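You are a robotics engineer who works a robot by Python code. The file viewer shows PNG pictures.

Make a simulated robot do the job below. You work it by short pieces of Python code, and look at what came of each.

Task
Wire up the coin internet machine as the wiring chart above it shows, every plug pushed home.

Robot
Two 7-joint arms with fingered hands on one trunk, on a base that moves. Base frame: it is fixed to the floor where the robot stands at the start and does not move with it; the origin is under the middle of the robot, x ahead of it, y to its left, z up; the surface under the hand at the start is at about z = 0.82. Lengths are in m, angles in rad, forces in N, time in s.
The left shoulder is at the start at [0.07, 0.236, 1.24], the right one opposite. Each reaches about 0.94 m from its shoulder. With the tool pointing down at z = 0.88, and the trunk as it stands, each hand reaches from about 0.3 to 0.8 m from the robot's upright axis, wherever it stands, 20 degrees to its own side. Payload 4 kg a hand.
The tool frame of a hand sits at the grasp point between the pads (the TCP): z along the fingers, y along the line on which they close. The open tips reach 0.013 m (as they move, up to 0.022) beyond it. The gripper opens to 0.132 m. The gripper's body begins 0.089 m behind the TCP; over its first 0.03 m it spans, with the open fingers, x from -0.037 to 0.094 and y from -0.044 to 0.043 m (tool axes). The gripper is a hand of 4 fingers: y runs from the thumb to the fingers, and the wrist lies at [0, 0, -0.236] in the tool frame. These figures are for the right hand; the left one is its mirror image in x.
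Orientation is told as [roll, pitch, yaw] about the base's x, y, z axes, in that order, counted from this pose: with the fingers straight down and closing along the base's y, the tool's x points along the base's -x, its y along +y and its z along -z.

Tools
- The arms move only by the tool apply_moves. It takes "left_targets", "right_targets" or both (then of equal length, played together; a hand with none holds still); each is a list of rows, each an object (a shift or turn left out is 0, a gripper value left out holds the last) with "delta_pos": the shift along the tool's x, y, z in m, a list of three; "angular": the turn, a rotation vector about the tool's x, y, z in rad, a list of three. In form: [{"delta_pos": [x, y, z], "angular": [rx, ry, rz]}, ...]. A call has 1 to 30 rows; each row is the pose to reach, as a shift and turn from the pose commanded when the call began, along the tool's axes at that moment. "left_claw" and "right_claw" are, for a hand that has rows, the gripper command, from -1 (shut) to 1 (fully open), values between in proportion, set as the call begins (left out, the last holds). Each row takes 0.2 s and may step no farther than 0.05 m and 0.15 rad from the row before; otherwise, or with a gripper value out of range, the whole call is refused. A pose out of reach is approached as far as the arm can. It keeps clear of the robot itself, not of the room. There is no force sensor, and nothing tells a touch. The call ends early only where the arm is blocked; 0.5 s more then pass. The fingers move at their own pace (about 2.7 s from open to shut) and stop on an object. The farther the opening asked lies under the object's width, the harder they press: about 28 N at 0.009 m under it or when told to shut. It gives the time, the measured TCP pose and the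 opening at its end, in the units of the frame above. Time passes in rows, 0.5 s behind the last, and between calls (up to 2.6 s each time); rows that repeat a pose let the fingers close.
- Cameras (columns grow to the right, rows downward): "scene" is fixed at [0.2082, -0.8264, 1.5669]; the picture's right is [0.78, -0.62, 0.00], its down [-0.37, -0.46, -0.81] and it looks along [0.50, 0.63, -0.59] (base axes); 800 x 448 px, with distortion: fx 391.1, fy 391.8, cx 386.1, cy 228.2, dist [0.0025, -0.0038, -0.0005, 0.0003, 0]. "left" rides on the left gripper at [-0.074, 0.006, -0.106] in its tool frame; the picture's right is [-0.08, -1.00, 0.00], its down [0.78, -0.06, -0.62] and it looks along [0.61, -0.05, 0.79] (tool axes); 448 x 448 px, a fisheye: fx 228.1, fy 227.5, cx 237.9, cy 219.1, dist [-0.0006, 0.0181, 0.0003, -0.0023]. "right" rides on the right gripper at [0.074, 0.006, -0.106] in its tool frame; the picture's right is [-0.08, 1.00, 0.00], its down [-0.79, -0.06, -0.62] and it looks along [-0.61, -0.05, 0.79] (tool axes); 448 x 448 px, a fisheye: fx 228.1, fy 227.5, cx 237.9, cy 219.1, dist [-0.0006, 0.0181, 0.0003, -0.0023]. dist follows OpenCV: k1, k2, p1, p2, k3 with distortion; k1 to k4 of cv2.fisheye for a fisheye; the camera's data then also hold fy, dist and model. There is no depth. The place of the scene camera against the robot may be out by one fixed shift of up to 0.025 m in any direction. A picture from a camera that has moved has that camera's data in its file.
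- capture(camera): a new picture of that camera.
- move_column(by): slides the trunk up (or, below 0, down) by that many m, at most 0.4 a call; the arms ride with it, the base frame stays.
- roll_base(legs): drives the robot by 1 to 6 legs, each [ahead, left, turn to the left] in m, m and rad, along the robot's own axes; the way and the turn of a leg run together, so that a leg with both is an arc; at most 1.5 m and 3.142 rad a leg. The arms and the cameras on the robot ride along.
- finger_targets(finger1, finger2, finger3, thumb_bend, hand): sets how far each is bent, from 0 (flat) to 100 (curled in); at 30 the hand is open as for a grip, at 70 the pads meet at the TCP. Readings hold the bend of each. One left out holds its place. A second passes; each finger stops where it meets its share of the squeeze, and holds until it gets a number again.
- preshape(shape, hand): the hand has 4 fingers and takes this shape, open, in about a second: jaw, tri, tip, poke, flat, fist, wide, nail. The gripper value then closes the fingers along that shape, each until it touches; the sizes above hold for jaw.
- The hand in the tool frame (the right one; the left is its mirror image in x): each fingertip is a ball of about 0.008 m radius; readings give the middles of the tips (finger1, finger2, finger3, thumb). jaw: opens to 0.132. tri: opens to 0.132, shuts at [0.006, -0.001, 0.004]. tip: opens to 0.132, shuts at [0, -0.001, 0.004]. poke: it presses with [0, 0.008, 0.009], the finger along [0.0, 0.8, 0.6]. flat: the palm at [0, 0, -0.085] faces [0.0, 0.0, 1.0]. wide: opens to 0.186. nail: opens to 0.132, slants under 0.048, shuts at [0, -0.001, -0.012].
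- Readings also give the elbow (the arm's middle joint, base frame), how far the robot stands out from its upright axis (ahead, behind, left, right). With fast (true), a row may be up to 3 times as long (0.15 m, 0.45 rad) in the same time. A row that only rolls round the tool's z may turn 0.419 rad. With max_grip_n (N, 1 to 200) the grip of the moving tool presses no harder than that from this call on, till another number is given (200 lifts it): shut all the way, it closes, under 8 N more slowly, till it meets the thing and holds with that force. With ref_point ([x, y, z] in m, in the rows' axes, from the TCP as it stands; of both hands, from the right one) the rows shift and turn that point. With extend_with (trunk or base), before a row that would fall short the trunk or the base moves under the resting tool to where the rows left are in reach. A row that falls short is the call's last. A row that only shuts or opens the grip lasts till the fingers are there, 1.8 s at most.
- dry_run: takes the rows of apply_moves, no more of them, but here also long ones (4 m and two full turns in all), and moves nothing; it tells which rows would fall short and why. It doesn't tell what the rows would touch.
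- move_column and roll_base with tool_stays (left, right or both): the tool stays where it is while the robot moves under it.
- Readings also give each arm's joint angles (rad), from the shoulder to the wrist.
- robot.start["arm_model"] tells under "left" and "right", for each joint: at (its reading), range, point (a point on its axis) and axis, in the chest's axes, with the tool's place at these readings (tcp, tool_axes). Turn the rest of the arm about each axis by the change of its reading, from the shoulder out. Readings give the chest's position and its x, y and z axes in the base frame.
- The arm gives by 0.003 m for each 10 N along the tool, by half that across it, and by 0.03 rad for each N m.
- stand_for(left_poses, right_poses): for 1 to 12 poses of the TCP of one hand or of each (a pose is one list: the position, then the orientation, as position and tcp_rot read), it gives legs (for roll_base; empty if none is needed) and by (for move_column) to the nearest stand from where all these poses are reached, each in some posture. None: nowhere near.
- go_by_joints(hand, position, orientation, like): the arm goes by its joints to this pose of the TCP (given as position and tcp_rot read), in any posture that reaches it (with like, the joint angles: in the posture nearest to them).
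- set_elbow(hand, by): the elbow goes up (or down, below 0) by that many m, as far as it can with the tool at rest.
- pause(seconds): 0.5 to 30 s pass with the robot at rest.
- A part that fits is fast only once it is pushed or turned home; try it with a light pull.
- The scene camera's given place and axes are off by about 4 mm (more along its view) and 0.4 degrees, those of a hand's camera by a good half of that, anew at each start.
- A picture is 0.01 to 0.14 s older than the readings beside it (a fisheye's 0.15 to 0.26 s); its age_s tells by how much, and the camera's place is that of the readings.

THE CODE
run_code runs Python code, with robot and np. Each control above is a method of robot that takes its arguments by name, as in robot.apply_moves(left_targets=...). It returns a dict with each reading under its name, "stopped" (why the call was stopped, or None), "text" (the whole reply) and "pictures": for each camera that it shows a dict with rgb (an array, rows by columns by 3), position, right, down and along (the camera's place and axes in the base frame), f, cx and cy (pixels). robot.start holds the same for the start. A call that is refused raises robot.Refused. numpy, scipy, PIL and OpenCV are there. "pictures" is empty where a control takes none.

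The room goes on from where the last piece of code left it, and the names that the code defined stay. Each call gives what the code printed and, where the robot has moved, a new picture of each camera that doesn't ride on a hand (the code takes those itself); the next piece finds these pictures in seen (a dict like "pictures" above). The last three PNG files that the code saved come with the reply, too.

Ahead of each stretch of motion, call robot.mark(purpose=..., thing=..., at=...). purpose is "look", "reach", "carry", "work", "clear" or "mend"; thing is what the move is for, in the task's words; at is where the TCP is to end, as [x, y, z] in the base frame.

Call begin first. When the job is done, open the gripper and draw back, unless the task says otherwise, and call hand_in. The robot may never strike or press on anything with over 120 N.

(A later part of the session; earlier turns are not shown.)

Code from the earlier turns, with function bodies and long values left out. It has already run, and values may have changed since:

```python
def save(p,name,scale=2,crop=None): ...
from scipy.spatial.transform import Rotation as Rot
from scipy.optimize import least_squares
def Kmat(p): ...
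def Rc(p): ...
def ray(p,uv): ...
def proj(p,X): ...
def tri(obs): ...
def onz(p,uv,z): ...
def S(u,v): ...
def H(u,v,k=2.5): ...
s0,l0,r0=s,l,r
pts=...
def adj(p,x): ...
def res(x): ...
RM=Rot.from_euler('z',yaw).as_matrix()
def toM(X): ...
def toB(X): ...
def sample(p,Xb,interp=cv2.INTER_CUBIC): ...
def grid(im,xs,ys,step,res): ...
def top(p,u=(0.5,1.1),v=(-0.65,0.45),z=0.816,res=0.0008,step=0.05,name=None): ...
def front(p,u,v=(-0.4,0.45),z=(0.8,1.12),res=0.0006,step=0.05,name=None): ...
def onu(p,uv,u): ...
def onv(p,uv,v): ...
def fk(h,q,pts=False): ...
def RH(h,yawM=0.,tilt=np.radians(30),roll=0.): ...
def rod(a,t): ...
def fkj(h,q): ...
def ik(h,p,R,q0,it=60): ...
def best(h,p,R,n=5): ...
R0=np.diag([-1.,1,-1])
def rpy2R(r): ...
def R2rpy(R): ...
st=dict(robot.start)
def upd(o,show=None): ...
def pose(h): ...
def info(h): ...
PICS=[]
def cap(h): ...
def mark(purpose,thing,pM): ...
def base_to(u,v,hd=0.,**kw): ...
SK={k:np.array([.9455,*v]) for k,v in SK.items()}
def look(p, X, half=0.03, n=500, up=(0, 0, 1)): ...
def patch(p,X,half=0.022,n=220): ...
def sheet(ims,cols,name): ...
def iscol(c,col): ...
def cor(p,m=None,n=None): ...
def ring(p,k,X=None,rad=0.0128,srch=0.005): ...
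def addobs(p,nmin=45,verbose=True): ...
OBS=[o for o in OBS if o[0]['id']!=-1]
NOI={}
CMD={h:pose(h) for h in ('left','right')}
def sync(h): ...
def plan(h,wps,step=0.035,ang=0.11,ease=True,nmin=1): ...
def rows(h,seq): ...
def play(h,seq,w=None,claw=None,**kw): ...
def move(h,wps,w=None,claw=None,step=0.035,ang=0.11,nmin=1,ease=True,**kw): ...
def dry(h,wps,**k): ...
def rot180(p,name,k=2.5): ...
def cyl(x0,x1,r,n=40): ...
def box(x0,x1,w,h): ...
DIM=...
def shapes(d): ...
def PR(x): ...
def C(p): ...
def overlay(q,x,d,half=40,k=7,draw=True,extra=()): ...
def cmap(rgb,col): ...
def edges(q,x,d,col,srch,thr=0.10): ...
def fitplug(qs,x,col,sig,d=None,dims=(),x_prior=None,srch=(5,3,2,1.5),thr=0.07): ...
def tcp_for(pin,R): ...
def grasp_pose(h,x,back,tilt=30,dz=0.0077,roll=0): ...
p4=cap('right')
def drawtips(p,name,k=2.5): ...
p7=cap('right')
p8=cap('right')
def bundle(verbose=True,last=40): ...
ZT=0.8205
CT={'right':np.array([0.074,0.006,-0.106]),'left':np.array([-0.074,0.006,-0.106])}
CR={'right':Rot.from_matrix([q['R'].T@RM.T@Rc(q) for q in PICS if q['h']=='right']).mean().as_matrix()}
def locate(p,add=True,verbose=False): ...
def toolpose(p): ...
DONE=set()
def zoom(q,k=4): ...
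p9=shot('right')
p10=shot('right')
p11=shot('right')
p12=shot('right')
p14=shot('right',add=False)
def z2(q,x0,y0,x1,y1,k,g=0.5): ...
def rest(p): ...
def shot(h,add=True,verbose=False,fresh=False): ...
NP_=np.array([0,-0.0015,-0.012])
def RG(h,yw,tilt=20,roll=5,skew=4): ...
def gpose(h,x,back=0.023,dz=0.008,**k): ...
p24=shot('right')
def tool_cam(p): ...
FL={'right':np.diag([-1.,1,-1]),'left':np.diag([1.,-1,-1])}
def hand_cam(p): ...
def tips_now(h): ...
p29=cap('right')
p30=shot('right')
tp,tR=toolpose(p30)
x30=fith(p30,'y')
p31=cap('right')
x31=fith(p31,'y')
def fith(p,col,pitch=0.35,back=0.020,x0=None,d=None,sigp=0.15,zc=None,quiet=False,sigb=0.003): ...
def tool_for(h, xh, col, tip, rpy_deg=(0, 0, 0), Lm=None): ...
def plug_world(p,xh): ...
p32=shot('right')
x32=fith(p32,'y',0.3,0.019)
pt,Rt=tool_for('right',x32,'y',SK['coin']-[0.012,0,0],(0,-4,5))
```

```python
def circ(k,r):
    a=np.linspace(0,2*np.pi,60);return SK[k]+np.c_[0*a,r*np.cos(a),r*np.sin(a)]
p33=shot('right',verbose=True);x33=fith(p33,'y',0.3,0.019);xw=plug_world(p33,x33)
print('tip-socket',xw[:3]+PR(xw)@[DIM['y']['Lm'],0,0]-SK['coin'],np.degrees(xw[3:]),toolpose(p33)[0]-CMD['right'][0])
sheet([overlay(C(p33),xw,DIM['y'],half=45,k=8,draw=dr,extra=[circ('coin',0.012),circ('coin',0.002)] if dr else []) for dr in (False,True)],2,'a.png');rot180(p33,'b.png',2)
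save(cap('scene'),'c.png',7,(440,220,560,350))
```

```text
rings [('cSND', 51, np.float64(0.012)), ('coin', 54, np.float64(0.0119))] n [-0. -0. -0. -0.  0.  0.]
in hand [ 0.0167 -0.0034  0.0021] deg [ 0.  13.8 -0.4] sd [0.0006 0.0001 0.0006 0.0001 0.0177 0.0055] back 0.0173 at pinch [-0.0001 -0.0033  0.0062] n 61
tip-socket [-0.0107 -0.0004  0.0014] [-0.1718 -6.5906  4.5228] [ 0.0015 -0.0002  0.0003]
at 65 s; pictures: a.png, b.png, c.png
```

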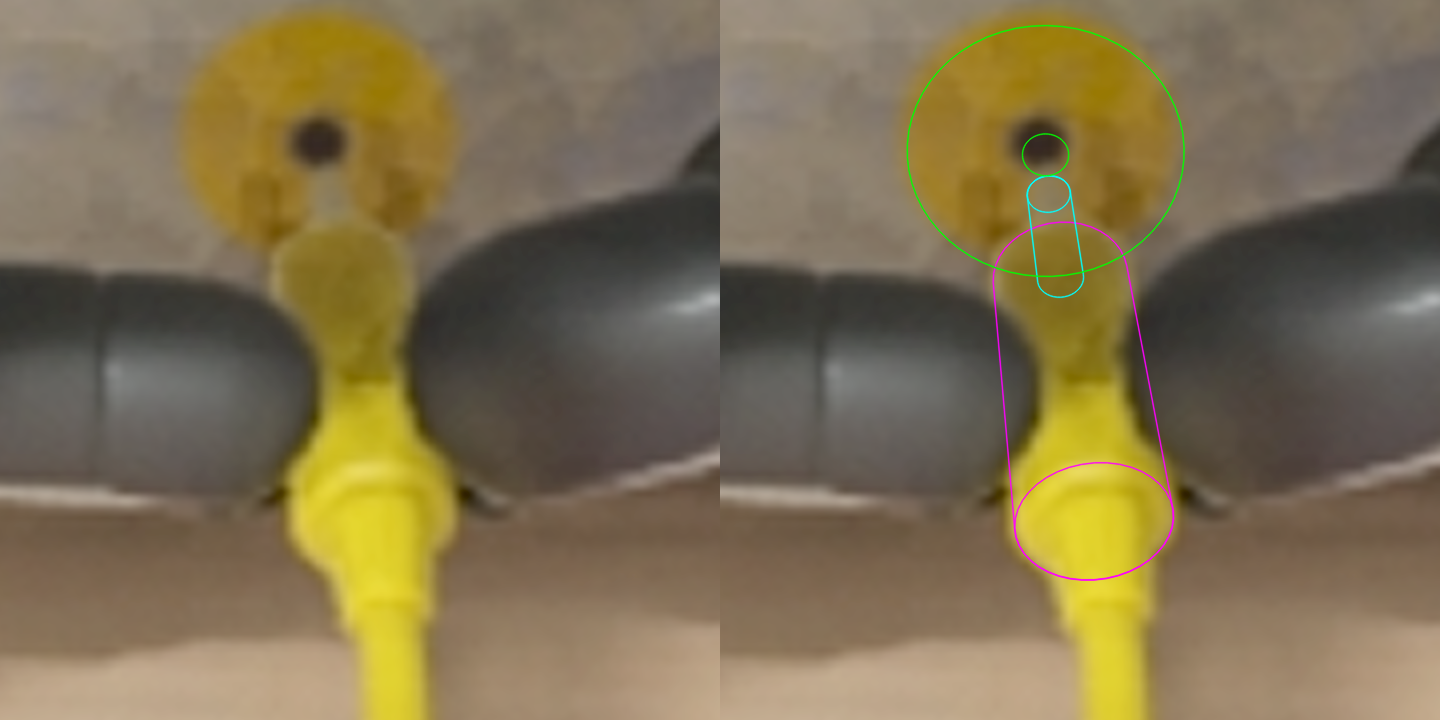

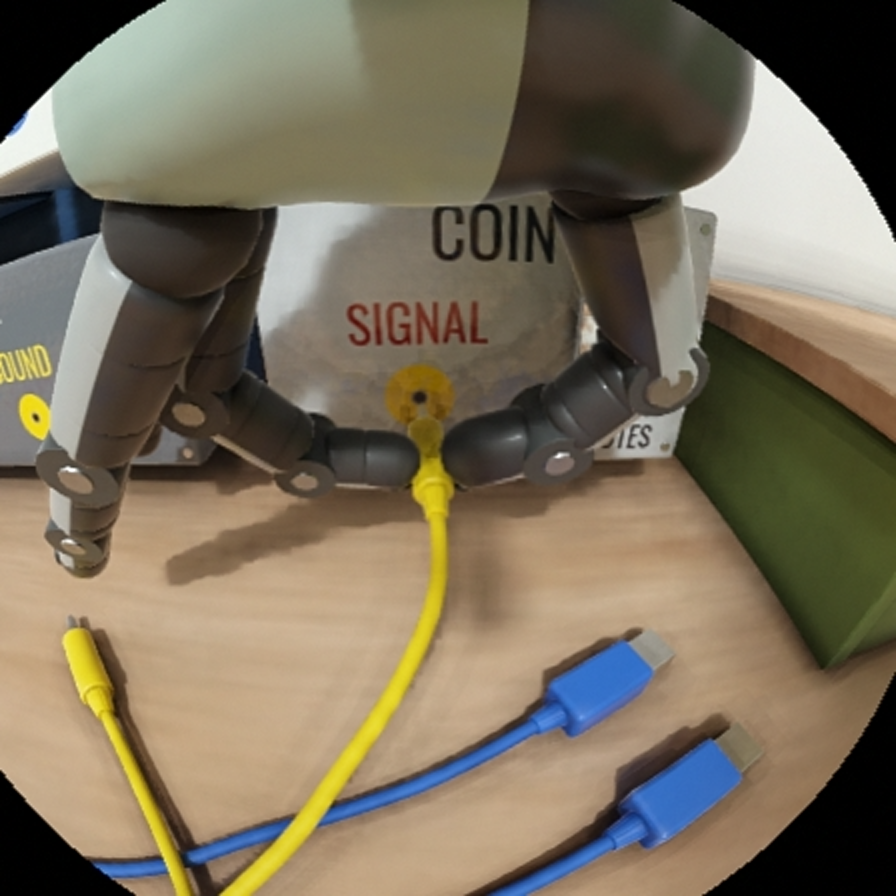

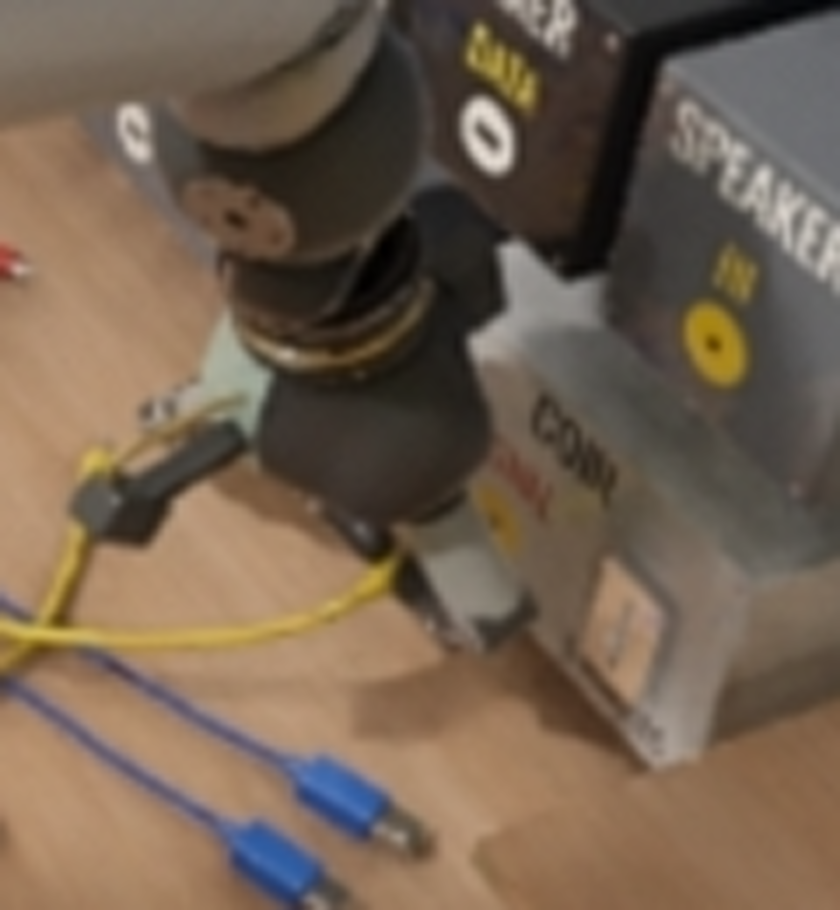

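```python
def locate(p,add=True,verbose=False,focus=None):
    h=p['h']
    Rt=RM@p['R']@CR[h];pt=toB(p['tcp']+p['R']@CT[h])
    n0=0.5*np.r_[pt-p['position'],Rot.from_matrix(Rt@Rc(p).T).as_rotvec()]
    q=cor(p,n=n0);ob=[]
    for k in SK:
        if k in DONE:continue
        o=ring(q,k,rad=0.012)
        if o and o['n']>=(40 if k!=focus else 24):ob.append((k,o['uv'],o['n'],o['r'],o['X']))
    def f(dn):
        r=[dn[:3]/0.0008,dn[3:]/0.0025]
        if ob:r.append(((proj(cor(p,n=n0+dn),toB(np.array([SK[o[0]] for o in ob])))-np.array([o[1] for o in ob]))/np.array([0.1 if o[0]==focus else 0.4 if focus else 0.2 for o in ob])[:,None]).ravel())
        return np.concatenate(r)
    so=least_squares(f,np.zeros(6),loss='soft_l1',x_scale=0.001);NOI[p['id']]=n0+so.x
    if add:
        for o in ob:
            if o[2]>=50:OBS.append((p,o[0],o[1]))
    if verbose:print('rings',[(o[0],o[2],float(round(o[3],4))) for o in ob],'n',so.x)
    return C(p)
def shot(h,add=True,verbose=False,fresh=False,focus=None):
    p=cap(h)
    if not fresh:rest(p)
    locate(p,add,verbose,focus);return p
bad={q['id'] for q in (p4,PICS[6],p7,p8,p9,p10,p11,p12,p14)}
OBS[:]=[o for o in OBS if o[0]['id'] not in bad]
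bundle()
locate(p33,False,True,'coin');x33=fith(p33,'y',0.29,0.0175,sigp=0.02);xw=plug_world(p33,x33)
print('tip-socket',xw[:3]+PR(xw)@[DIM['y']['Lm'],0,0]-SK['coin'],np.degrees(xw[3:]),toolpose(p33)[0]-CMD['right'][0])
sheet([overlay(C(p33),xw,DIM['y'],half=45,k=8,draw=dr,extra=[circ('coin',0.012),circ('coin',0.002)] if dr else []) for dr in (False,True)],2,'a.png')
```

```text
mount [-0.0006 -0.0002 -0.0002 -0.0008  0.0011  0.0025  0.      0.      0.      0.      0.      0.    ] 
face [0.9417 0.0036 0.8726 1.0076 0.0549] sd [0.0011 0.0031 0.0011 0.0011 0.0002] rms 0.37893643035670377
{'mPOW': 0.3305, 'mNET': 0.2755, 'rPOW': 0.1938, 'rIN': 0.1388, 'OUT1': 0.0839, 'OUT2': 0.029, 'aer': -0.0658, 'timer': -0.1755, 'spk': -0.2834, '12V': 0.3265, '9V': 0.2716, '5V': 0.2166, 'cPOW': 0.1259, 'cNET': 0.071, 'cTIM': 0.0161, 'cSND': -0.0389, 'cCOIN': -0.0939, 'coin': -0.2186}
rings [('cSND', 51, 0.012), ('coin', 54, 0.012)] n [-0.0008 -0.0003 -0.0006  0.0005  0.001  -0.0003]
in hand [ 0.0156 -0.0032  0.0026] deg [ 0.  15.  -0.4] sd [0.0005 0.0001 0.0006 0.0001 0.013  0.0053] back 0.0161 at pinch [ 0.0001 -0.0031  0.0068] n 64
tip-socket [-0.0127 -0.001   0.0006] [-0.1674 -5.3432  4.5408] [ 0.0008 -0.0006 -0.0004]
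at 65 s; pictures: a.png
```

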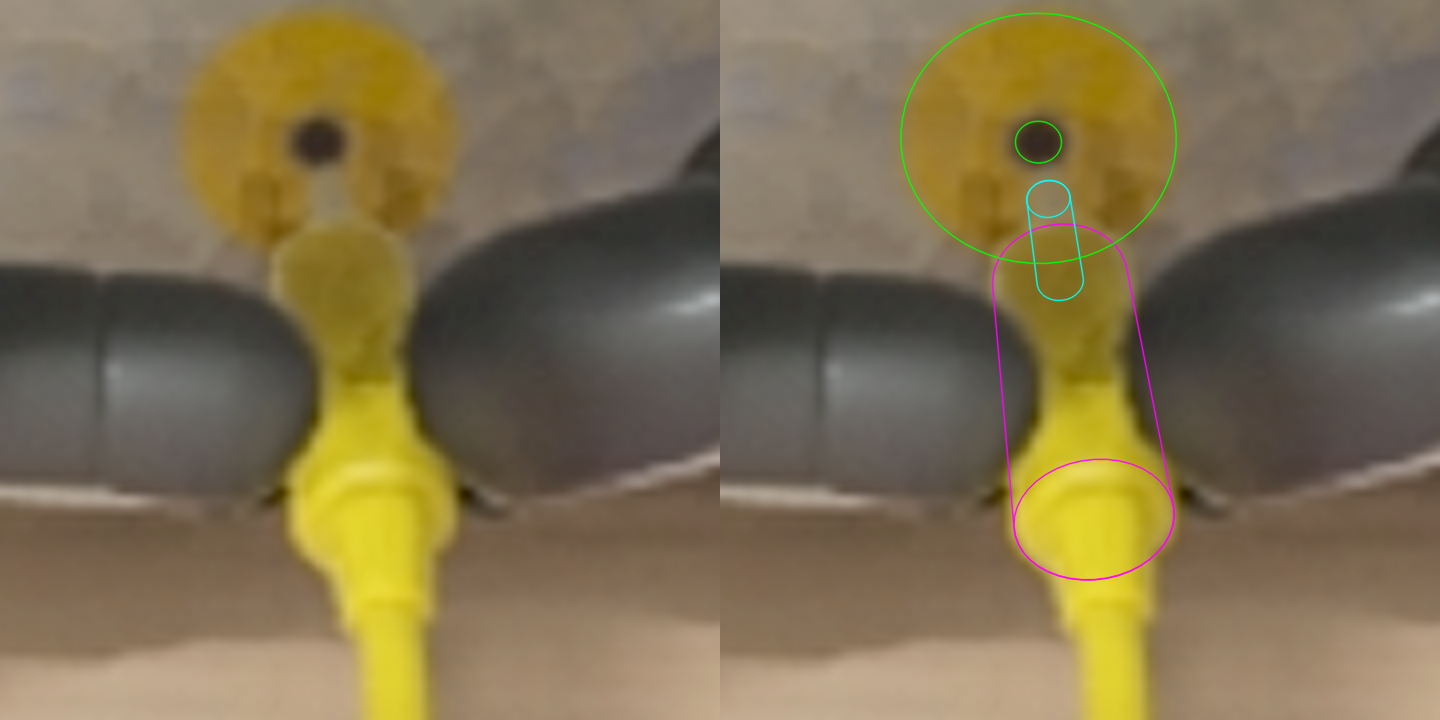

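```python
def nudge(h,d,step=0.004,**kw): return move(h,[(CMD[h][0]+np.array(d,float),None)],step=step,**kw)
mark('work','yellow cable plug',CMD['right'][0]+[0.018,0,0])
o=nudge('right',[0.0095,0.001,-0.0009]);info('right')
```

```text
right t 66.4 M [ 0.9087 -0.2174  0.8633] rpy [-0.006  -0.357   0.0872] w 0.0995 bend [6.0, 75.0, 10.0, 89.0] q [ 1.62  0.61 -2.01  1.11 -0.9   0.05  0.49] elb [ 0.538  -0.3086  1.2472]
at 66 s; pictures: scene
```

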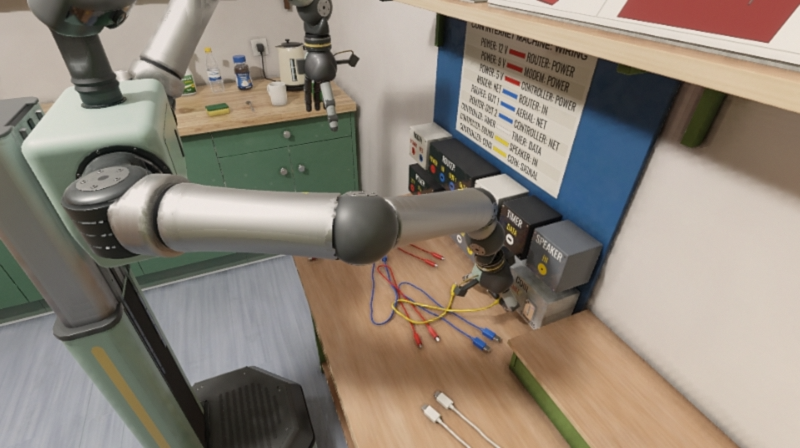

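```python
def aim(h,col,k,xprev,sigp=0.02,half=40,show=True,refit=True):
    p=shot(h,add=False,verbose=True,focus=k)
    if refit:
        ax=PR(xprev)[:,0];xh=fith(p,col,xprev[4],xprev[0]/ax[0],x0=xprev,sigp=sigp,sigb=0.001)
    else:xh=xprev
    xw=plug_world(p,xh);e=xw[:3]+PR(xw)@[DIM[col]['Lm'],0,0]-SK[k]
    print('tip-socket mm',(e*1000).round(1),'plug deg',np.degrees(xw[3:]).round(1),'tool-cmd mm',((toolpose(p)[0]-CMD[h][0])*1000).round(1))
    d=DIM[col];ex=[circ(k,0.012),circ(k,d['Wm']/2) if d['round'] else SK[k]+np.array([[0,1,1],[0,1,-1],[0,-1,-1],[0,-1,1]])*[0,d['Wm']/2,d['Hm']/2]]
    if show:sheet([overlay(C(p),xw,d,half=half,k=8,draw=dr,extra=ex if dr else []) for dr in (False,True)],2,'a.png')
    return p,xh,e
p34,x34,e=aim('right','y','coin',x32,refit=False)
```

```text
rings [('cSND', 72, 0.012), ('coin', 48, 0.0122)] n [-0.0007  0.      0.0003 -0.0011  0.0003  0.0018]
tip-socket mm [-1.5  0.9 -1. ] plug deg [-0.2 -4.2  4.8] tool-cmd mm [ 1.   0.2 -0.3]
at 67 s; pictures: a.png
```

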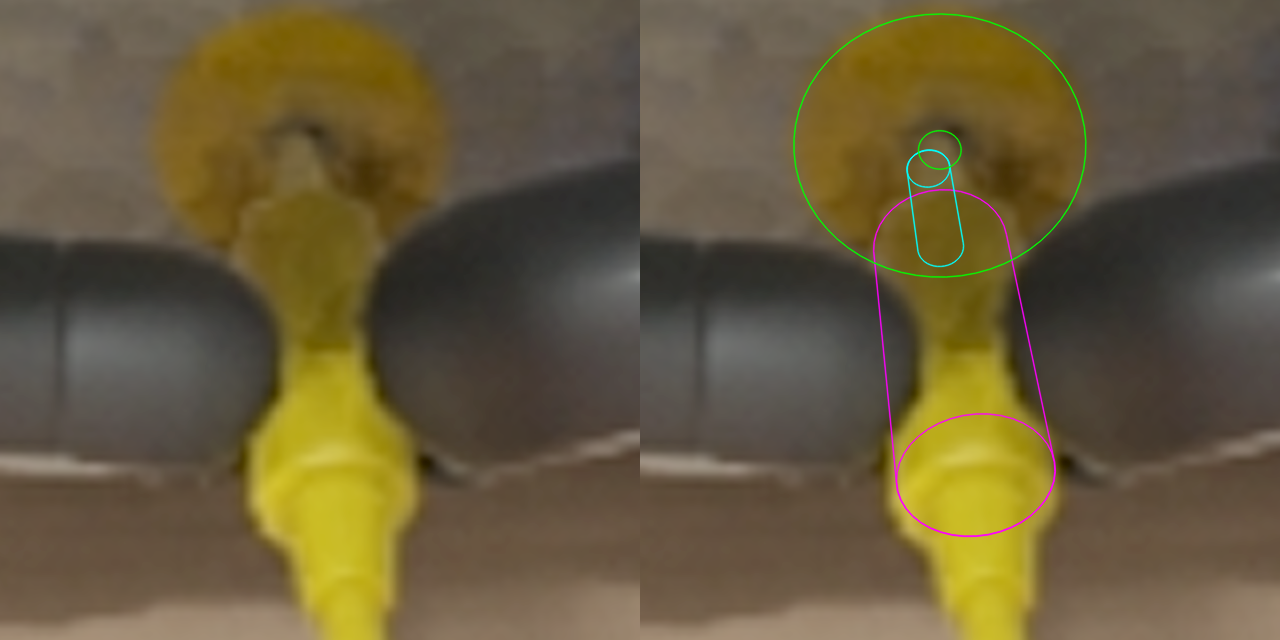

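```python
sheet([z2(p,175,185,255,265,6,0.7) for p in (p30,p31,p32,p33,p34,p29)],3,'a.png')
x34=fith(p34,'y',0.25,0.016)
```

```text
in hand [ 0.0147 -0.0027  0.0027] deg [ 0.  14.8  0.8] sd [0.0008 0.0003 0.0012 0.0001 0.0616 0.0151] back 0.0153 at pinch [-0.0002 -0.0029  0.0066] n 48
at 67 s; pictures: a.png
```

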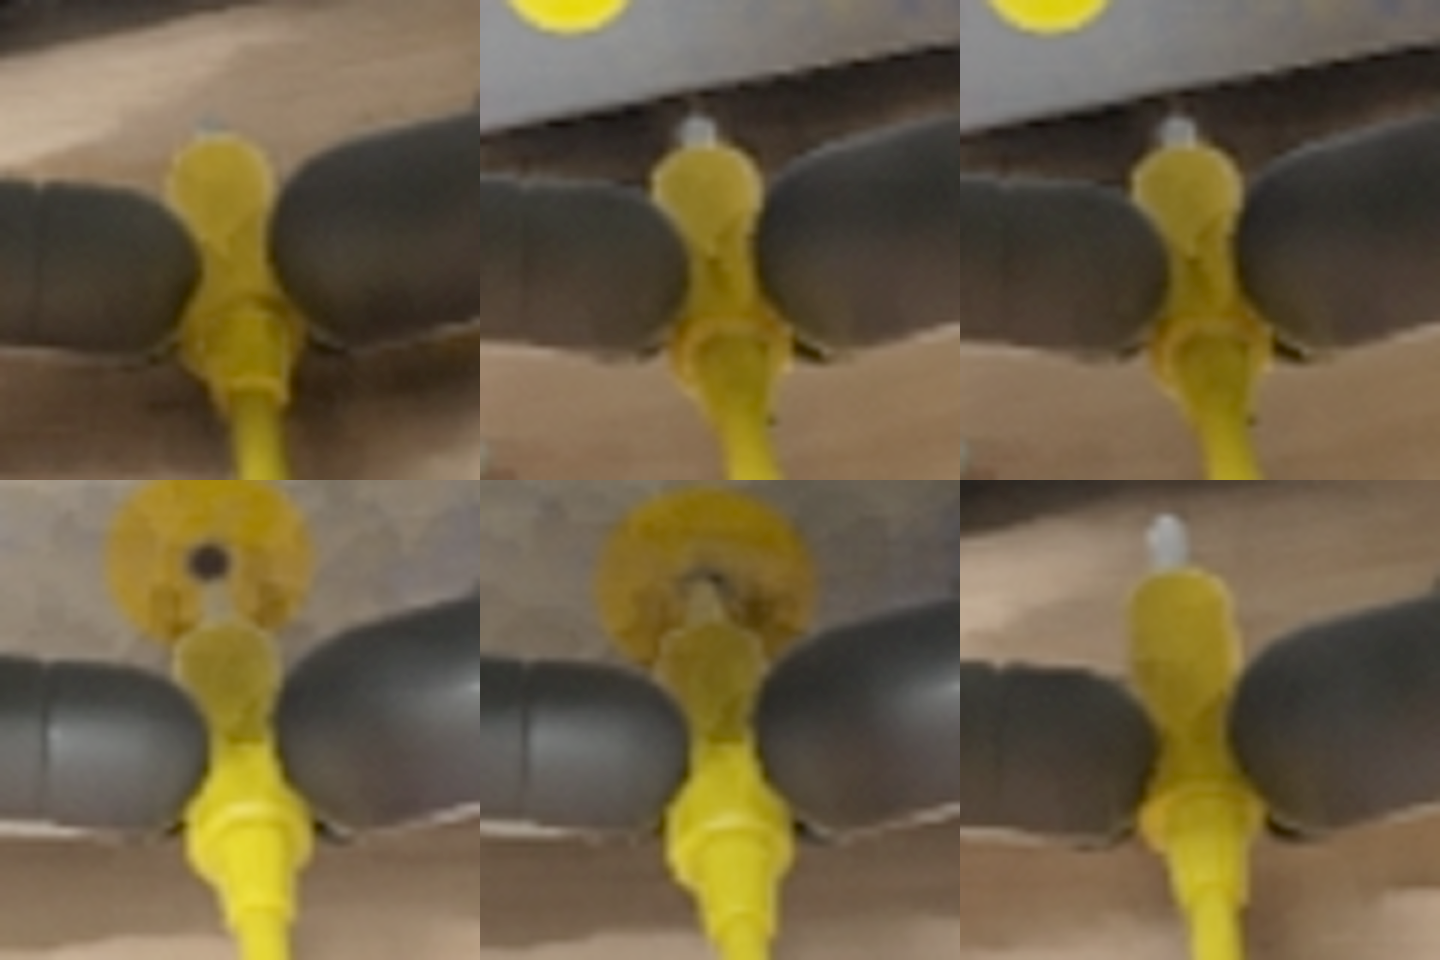

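```python
c0=CMD['right'][0]
o=move('right',[(c0+[0.005,-0.0002,0],None),(c0+[0.012,0.001,0.0012],None)],step=0.003,ease=False);info('right');print(st['right_fingertips'])
```

```text
right t 68.9 M [ 0.9211 -0.2141  0.8643] rpy [-0.006  -0.357   0.0902] w 0.098 bend [6.0, 77.0, 10.0, 90.0] q [ 1.62  0.57 -2.01  1.03 -0.9   0.08  0.46] elb [ 0.5458 -0.2971  1.2457]
[[0.0232, 0.0979, -0.0078], [0.0, 0.0041, -0.014], [-0.0227, 0.0936, -0.0058], [0.0001, -0.013, -0.0132]]
at 69 s; pictures: scene
```

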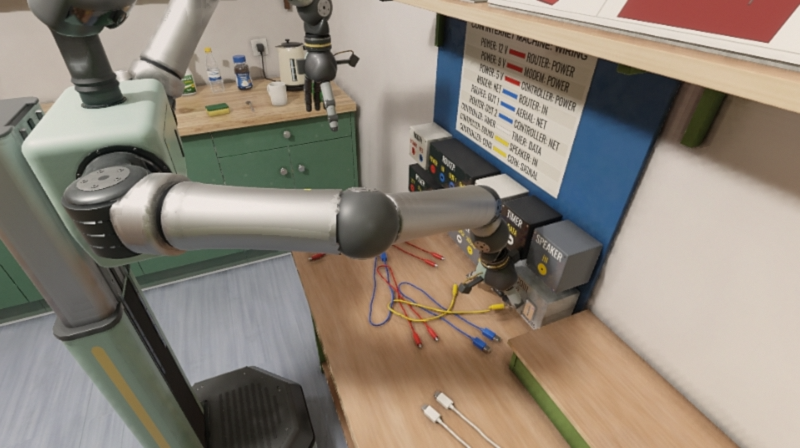

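```python
p35=shot('right',add=False,verbose=True,focus='coin');print((toolpose(p35)[0]-CMD['right'][0])*1000,R2rpy(toolpose(p35)[1]),R2rpy(CMD['right'][1]))
sheet([z2(p,175,185,255,265,8,0.7) for p in (p34,p35)],2,'a.png');rot180(p35,'b.png',2)
save(cap('scene'),'c.png',7,(440,220,560,350))
```

```text
rings [('cSND', 55, 0.0122)] n [ 0.0001 -0.0006 -0.0015 -0.0015  0.0012 -0.001 ]
[0.352  1.5868 0.5053] [-0.0066 -0.3577  0.0878] [-0.001  -0.3535  0.0901]
at 69 s; pictures: a.png, b.png, c.png
```

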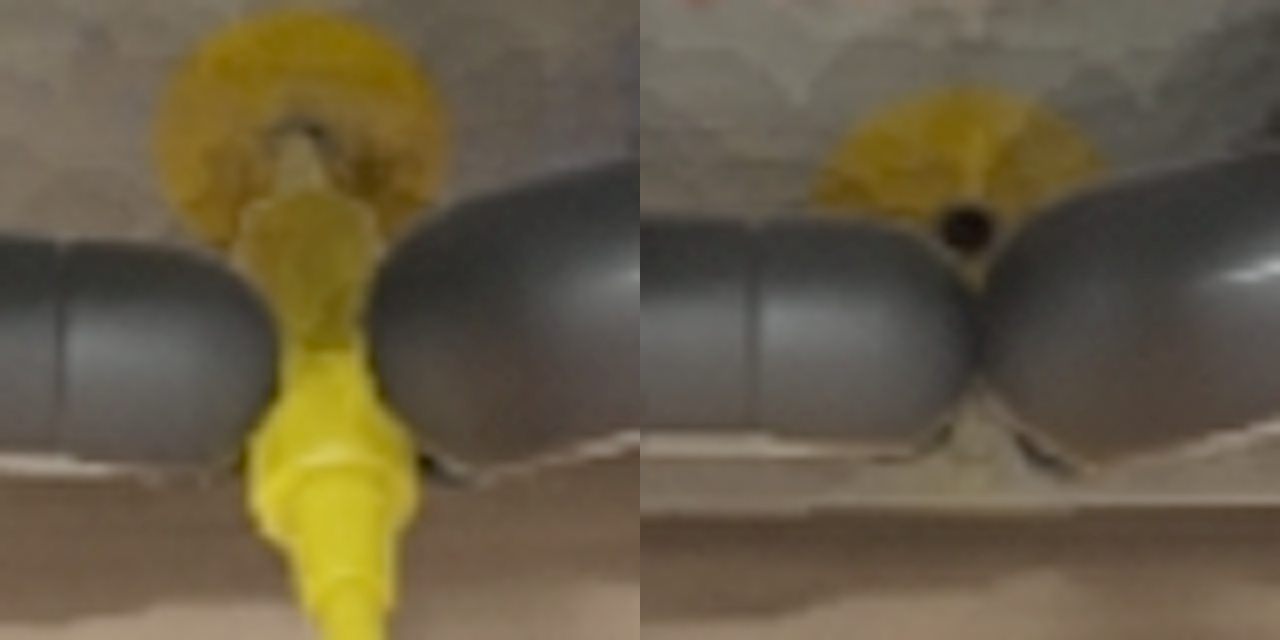

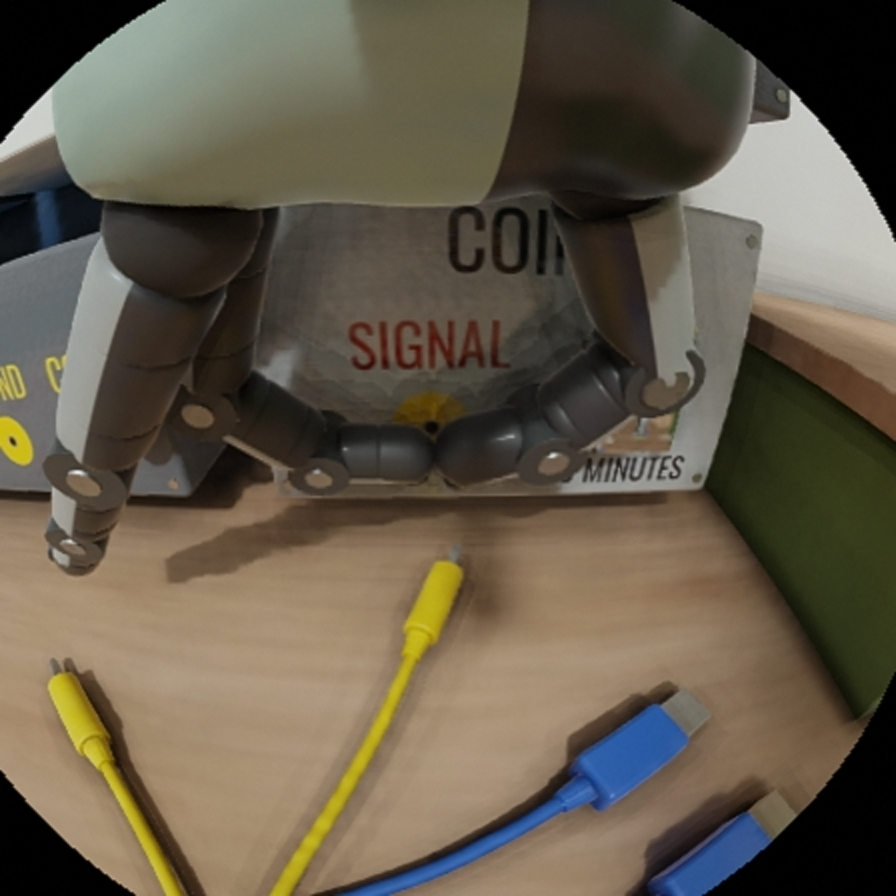

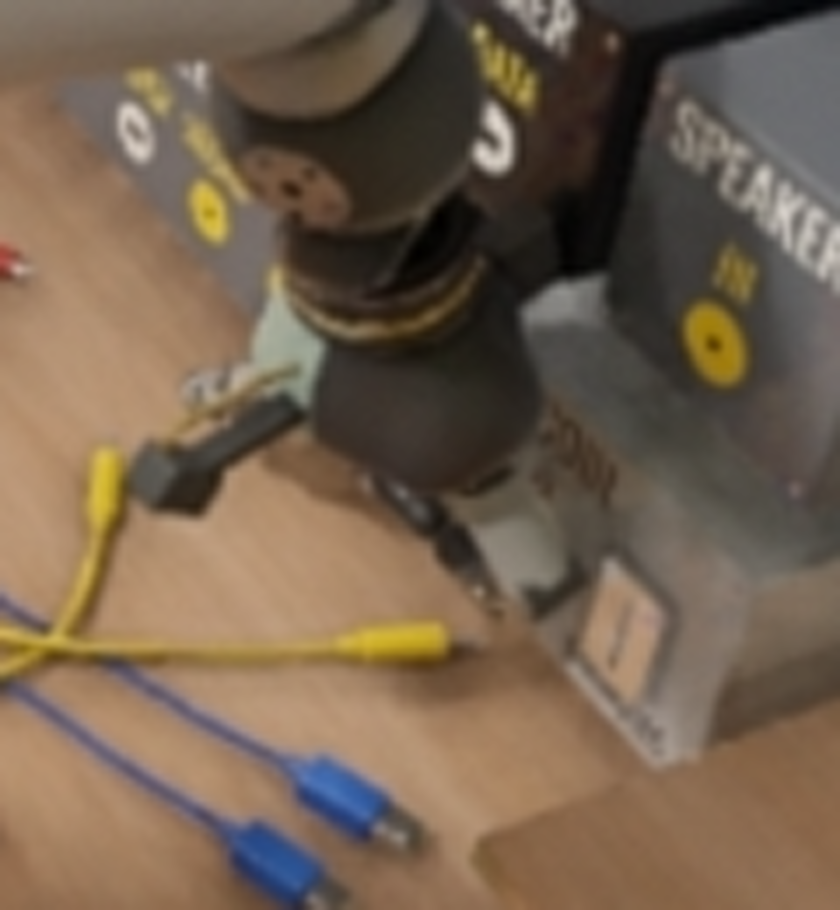

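```python
def R_(u,v,k=2): return np.array([447-((u+.5)/k-.5),447-((v+.5)/k-.5)])
def guess(p,rear,front,col,k=2):
    z=ZT+DIM[col]['H']/2;a=toM(onz(C(p),R_(*rear,k),z));b=toM(onz(C(p),R_(*front,k),z))
    yw=np.arctan2(*(b-a)[1::-1]);c=(a+b)/2
    return np.r_[c+DIM[col]['L']/2*np.array([np.cos(yw),np.sin(yw),0]),0,0,yw]
def fitt(ps,x,col,**k): return fitplug([C(p) for p in ps],x,col,[.004,.004,.0003,1e-4 if DIM[col]['round'] else 0.01,.005,.2],x_prior=np.r_[x[:2],ZT+DIM[col]['H']/2+0.0003,0,0,x[5]],**k)[0]
locate(p35,False)
y1=fitt([p35],guess(p35,(418,638),(448,566),'y'),'y');y2=fitt([p35],guess(p35,(95,745),(62,678),'y'),'y')
print(np.degrees([y1[5],y2[5]]))
b1,db=fitplug([C(p33),C(p35)],guess(p35,(585,785),(675,720),'b'),'b',[.004,.004,.002,.01,.005,.2],dims=('L','W','H'))
b2,db2=fitplug([C(p33)],guess(p33,(640,825),(725,765),'b'),'b',[.004,.004,.0003,.01,.005,.2],d=db)
sheet([overlay(C(p35),y1,DIM['y'],50,6),overlay(C(p35),y2,DIM['y'],50,6),overlay(C(p35),b1,db,50,6),overlay(C(p33),b1,db,50,6),overlay(C(p33),b2,db,50,6),overlay(C(p33),b2,db,50,6,False)],3,'a.png')
def reach(h,p,R,base=(0.17,0.105,0.),cz=1.243,q0=None):
    Rb=Rot.from_euler('z',base[2]).as_matrix();pc=Rb.T@(np.array(p)-[base[0],base[1],cz])
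    q,e,m,ps=ik(h,pc,Rb.T@R,st[h+'_joint angles'] if q0 is None else q0)
    return q.round(2),round(e,4),round(m,2),(Rb@ps[3]+[base[0],base[1],cz]).round(2)
for base in [(0.17,0.105,0),(0.18,0.06,0.35),(0.18,0.25,0.35)]:
  print(base)
  for k in ['coin','spk','cSND','aer','cPOW','12V','mPOW']:
    print(k,reach('right',SK[k]-[0.028,0,0.008],RH('right',0.05,0.09),base))
```

```text
fit [ 0.9247 -0.2232  0.8262  0.     -0.0011 -0.3311] sd [0.0003 0.0001 0.0003 0.0001 0.0049 0.0065] n [101] {}
fit [ 0.8645 -0.1021  0.8261  0.      0.0007  0.9504] sd [0.0002 0.0003 0.0003 0.0001 0.0049 0.0068] n [103] {}
[-18.9721  54.4533]
fit [ 0.8594 -0.2789  0.8272 -0.0063  0.     -1.1283] sd [0.0002 0.0002 0.0003 0.0078 0.0049 0.004 ] n [144, 154] {'L': 0.0262, 'W': 0.014, 'H': 0.012}
fit [ 0.8242 -0.2939  0.8268  0.0003  0.0026 -1.1965] sd [0.0001 0.0002 0.0002 0.0082 0.005  0.0049] n [158] {}
(0.17, 0.105, 0)
coin (array([ 1.56,  0.17, -2.55,  0.39, -0.93,  0.83,  0.52]), np.float64(0.0), np.float64(0.02), array([ 0.58, -0.17,  1.22]))
spk (array([ 1.8 ,  0.23, -2.57,  0.44, -1.  ,  1.08,  0.42]), np.float64(0.0948), np.float64(0.0), array([ 0.58, -0.19,  1.3 ]))
cSND (array([ 1.57, -0.11, -2.57,  0.4 , -0.91,  0.83,  0.81]), np.float64(0.0096), np.float64(0.0), array([ 0.58, -0.07,  1.22]))
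aer (array([ 1.83, -0.04, -2.54,  0.55, -1.1 ,  0.91,  0.67]), np.float64(0.0), np.float64(0.03), array([ 0.58, -0.1 ,  1.31]))
cPOW (array([ 1.54, -0.36, -2.57,  0.21, -0.11,  1.24,  1.77]), np.float64(0.2488), np.float64(0.0), array([0.55, 0.01, 1.21]))
12V (array([ 1.48, -0.4 , -2.57,  0.03, -0.03,  1.25,  2.09]), np.float64(0.2507), np.float64(0.0), array([0.55, 0.02, 1.19]))
mPOW (array([ 1.73, -0.4 , -2.57,  0.13, -0.01,  1.36,  2.12]), np.float64(0.2148), np.float64(0.0), array([0.55, 0.02, 1.27]))
(0.18, 0.06, 0.35)
coin (array([ 1.57,  0.96, -1.83,  1.11, -1.26,  0.08,  0.46]), np.float64(0.0), np.float64(0.2), array([ 0.62, -0.31,  1.24]))
spk (array([ 1.98,  1.01, -2.09,  1.06, -1.44,  0.24,  0.33]), np.float64(0.0), np.float64(0.02), array([ 0.6 , -0.33,  1.31]))
cSND (array([ 1.6 ,  0.63, -1.9 ,  1.09, -1.24,  0.1 ,  0.79]), np.float64(0.0), np.float64(0.22), array([ 0.66, -0.21,  1.24]))
aer (array([ 1.95,  0.66, -2.11,  1.2 , -1.34,  0.32,  0.81]), np.float64(0.0), np.float64(0.13), array([ 0.65, -0.22,  1.34]))
cPOW (array([ 1.56,  0.14, -1.96,  0.62, -1.27,  0.24,  0.83]), np.float64(0.0), np.float64(0.2), array([ 0.66, -0.04,  1.23]))
12V (array([ 1.54, -0.36, -2.57,  0.14, -0.07,  1.29,  2.12]), np.float64(0.2848), np.float64(0.0), array([0.58, 0.1 , 1.21]))
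mPOW (array([ 1.66, -0.37, -2.57,  0.03, -0.04,  1.52,  2.15]), np.float64(0.261), np.float64(0.0), array([0.57, 0.1 , 1.25]))
(0.18, 0.25, 0.35)
coin (array([ 1.51,  1.01, -1.85,  0.57, -1.27,  0.27, -0.09]), np.float64(0.0), np.float64(0.19), array([ 0.61, -0.14,  1.22]))
spk (array([ 1.88,  0.86, -2.57,  0.35, -1.24,  1.  , -0.11]), np.float64(0.1037), np.float64(0.0), array([ 0.63, -0.1 ,  1.29]))
cSND (array([ 1.57,  0.98, -1.83,  1.09, -1.26,  0.08,  0.44]), np.float64(0.0), np.float64(0.2), array([ 0.62, -0.13,  1.24]))
aer (array([ 1.98,  0.98, -2.1 ,  1.11, -1.43,  0.25,  0.4 ]), np.float64(0.0), np.float64(0.04), array([ 0.61, -0.13,  1.32]))
cPOW (array([ 1.6 ,  0.69, -1.89,  1.11, -1.25,  0.09,  0.75]), np.float64(0.0), np.float64(0.22), array([ 0.66, -0.03,  1.24]))
12V (array([ 1.56,  0.09, -2.01,  0.55, -1.26,  0.3 ,  0.83]), np.float64(0.0), np.float64(0.21), array([0.65, 0.17, 1.23]))
mPOW (array([ 1.85,  0.08, -2.22,  0.7 , -1.31,  0.58,  0.93]), np.float64(0.0), np.float64(0.16), array([0.64, 0.16, 1.32]))
at 69 s; pictures: a.png
```

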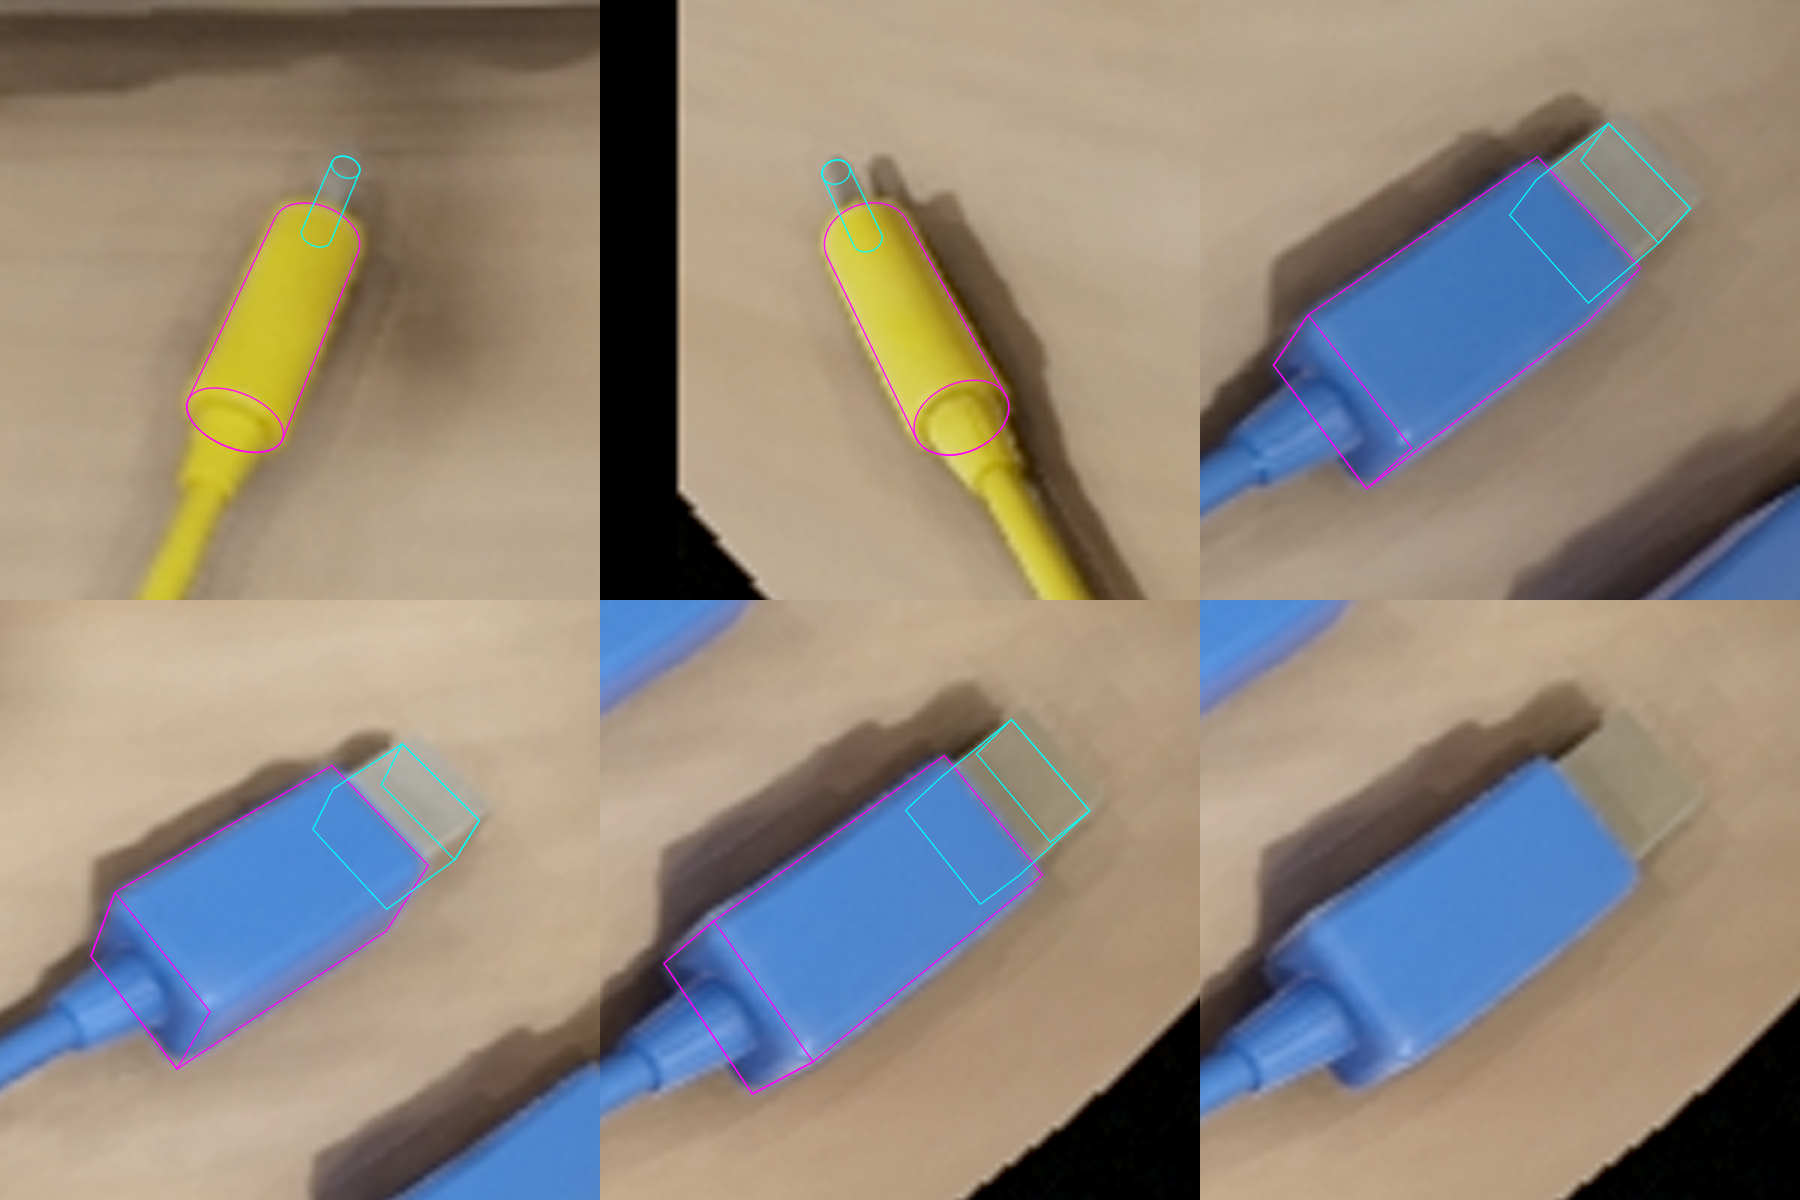

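```python
# refit the scene camera on the refined sockets
ks={'coin':'coin','spk':'spk','timer':'timer','aer':'aer','out2':'OUT2','out1':'OUT1','in':'rIN','c_coin':'cCOIN','c_snd':'cSND','c_tim':'cTIM','c_net':'cNET','c_pow':'cPOW','p5':'5V'}
Xk=np.array([toB(SK[v]) for v in ks.values()]+[toB([0.8594,-0.2789,0.8268])+toB(PR(b1)@[-0.0131,0,0]),toB(b2[:3]+PR(b2)@[-0.0131,0,0])]);Uk=np.array([pts[k][0] for k in ks]+[pts['b2'][0],pts['b1'][0]])
so=least_squares(lambda x:np.r_[((proj(adj(s0,x),Xk)-Uk)/0.3).ravel(),x[:3]/0.012,x[3:]/0.007],np.zeros(6),x_scale=0.001);SCX=so.x;sc=adj(s0,SCX);print(SCX,so.fun.std())
def intool(p,tp,tR):
    q=dict(p);q['position']=tR.T@(toM(p['position'])-tp);R=tR.T@RM.T@Rc(p);q['right'],q['down'],q['along']=R.T;return q
A=intool(sc,toM([0.4736,-0.2998,1.23]),RM.T@R0);B_=intool(sc,*toolpose(p24))
def c7(u,v,o): return np.array([(u+.5)/7-.5+o[0],(v+.5)/7-.5+o[1]])
for a,b in [(S(326,400),c7(515,408,(380,170))),(S(328,474),c7(515,480,(380,170)))]:print(tri([(A,a),(B_,b)]))
print(tri([(A,S(326,845)),(intool(sc,toM([0.4736,-0.2998,1.23]),RM.T@R0),S(326,845)+0.01)])[0] if False else proj(A,[0,-0.076,0.004]),S(326,838))
```

```text
[ 0.0001  0.026  -0.0121  0.0015  0.0053  0.0039] 0.7404597383423464
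(array([-0.0605,  0.0025, -0.1288]), [1.24, 0.77])
(array([-0.0563, -0.0063, -0.1037]), [0.16, 0.1])
[351.0439 208.5547] [351.125 209.125]
at 69 s; pictures: none, as the robot has not moved
```

```python
DIM['b'].update(L=0.0265,W=0.0142,H=0.012,Lm=0.012,Wm=0.0118,Hm=0.008)
Rg=RH('right',np.radians(-5),np.radians(8),np.radians(4))
pin=y1[:3]+PR(y1)@[-0.0235,0,0];print(pin)
hov=np.array([0.882,pin[1],0.862])-Rg@NP_
mark('mend','yellow cable plug',hov)
o=move('right',[(CMD['right'][0]+[-0.02,0,0],None),(hov,Rg)],w=0.021,step=0.015,ang=0.08);info('right')
o=base_to(0.18,0.06,0.35,tool_stays='right');info('right');info('left');print(st['trunk travel left (down, up)'],st['chest position'])
```

```text
[ 0.9025 -0.2156  0.8262]
right t 71.0 M [ 0.884  -0.2132  0.848 ] rpy [ 0.073  -0.144  -0.0988] w 0.0213 bend [3.0, 69.0, 2.0, 53.0] q [ 1.58  0.5  -1.98  0.88 -1.09  0.25  0.56] elb [ 0.5595 -0.2745  1.2355]
base M [0.1791 0.0552 0.    ] 0.3521849872731944
right t 74.6 M [ 0.8843 -0.2098  0.8484] rpy [ 0.071  -0.14   -0.0898] w 0.0213 bend [1.0, 69.0, 2.0, 53.0] q [ 1.62  1.12 -1.92  1.41 -1.11  0.02  0.74] elb [ 0.6    -0.357   1.2432]
left t 74.6 M [0.5792 0.3294 1.2085] rpy [0.003  0.004  0.3542] w 0.1316 bend [30.0, 30.0, 30.0, 30.0] q [ 2.48  0.42 -1.95  1.78 -1.45  0.81 -1.89] elb [0.3193 0.4828 1.5001]
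[-0.726, 0.214] [0.1923, 0.0046, 1.2468]
at 75 s; pictures: scene
```

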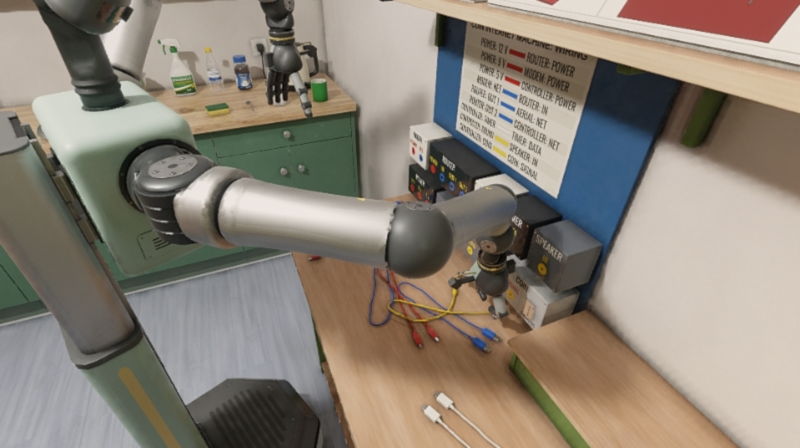

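```python
p36=shot('right',verbose=True);tp,tR=toolpose(p36);print(tp,CMD['right'][0],R2rpy(tR),R2rpy(CMD['right'][1]))
T=tips_now('right');print(T-(CMD['right'][0]+np.array(st['right_fingertips'])@CMD['right'][1].T))
y1=fitt([p36],y1,'y');rot180(p36,'a.png',2)
```

```text
rings [('cSND', 44, 0.0123), ('coin', 72, 0.0121)] n [ 0.0007 -0.0007 -0.0003 -0.     -0.0001 -0.0029]
[ 0.8857 -0.2099  0.8491] [ 0.8839 -0.2134  0.8503] [ 0.072  -0.1401 -0.0935] [ 0.0705 -0.1393 -0.0971]
[[-0.0008  0.0049 -0.001 ]
 [-0.0004  0.004  -0.0013]
 [-0.0017  0.0053 -0.0015]
 [-0.0008  0.0052 -0.0013]]
fit [ 0.9235 -0.2241  0.826  -0.      0.0006 -0.3517] sd [0.0003 0.0001 0.0003 0.0001 0.0049 0.0078] n [88] {}
at 75 s; pictures: scene, a.png
```

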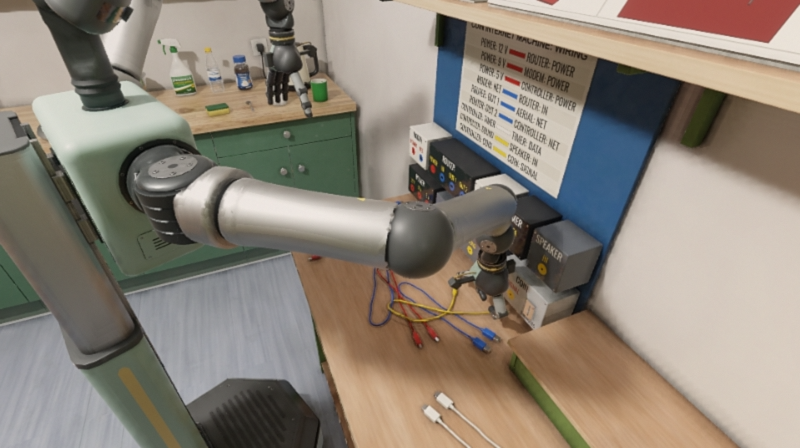

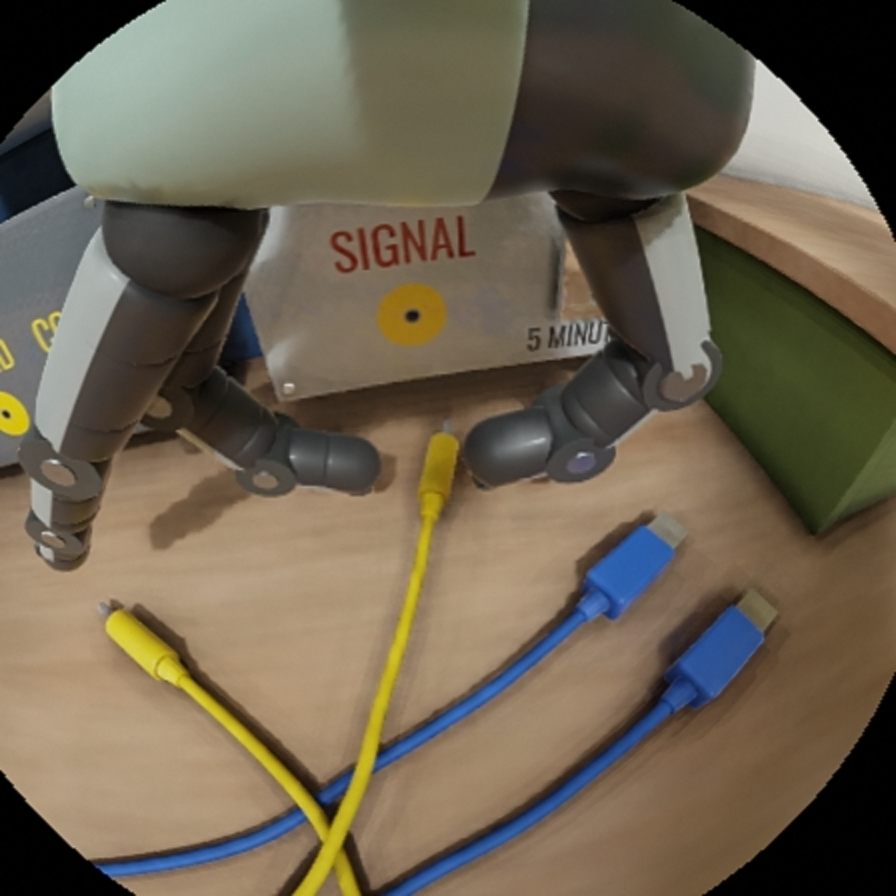

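```python
CMD['right']=(tp.copy(),Rot.from_euler('z',0.004).as_matrix()@CMD['right'][1])
pin=y1[:3]+PR(y1)@[-0.0235,0,0];pin[2]=ZT+0.006
g=pin-Rg@NP_;print(g)
mark('mend','yellow cable plug',g)
o=move('right',[(g+[-0.001,0,0.014],Rg),(g,Rg)],step=0.008);info('right');print(st['right_fingertips'])
```

```text
[ 0.9033 -0.2138  0.8148]
right t 76.4 M [ 0.9013 -0.2144  0.8183] rpy [ 0.069  -0.14   -0.0918] w 0.0221 bend [1.0, 69.0, 2.0, 53.0] q [ 1.54  1.05 -1.93  1.27 -1.04  0.06  0.7 ] elb [ 0.6128 -0.3391  1.2266]
[[0.0231, 0.1027, -0.0119], [0.0003, 0.0193, -0.0109], [-0.0235, 0.1018, -0.012], [0.0006, -0.0198, -0.014]]
at 76 s; pictures: scene
```

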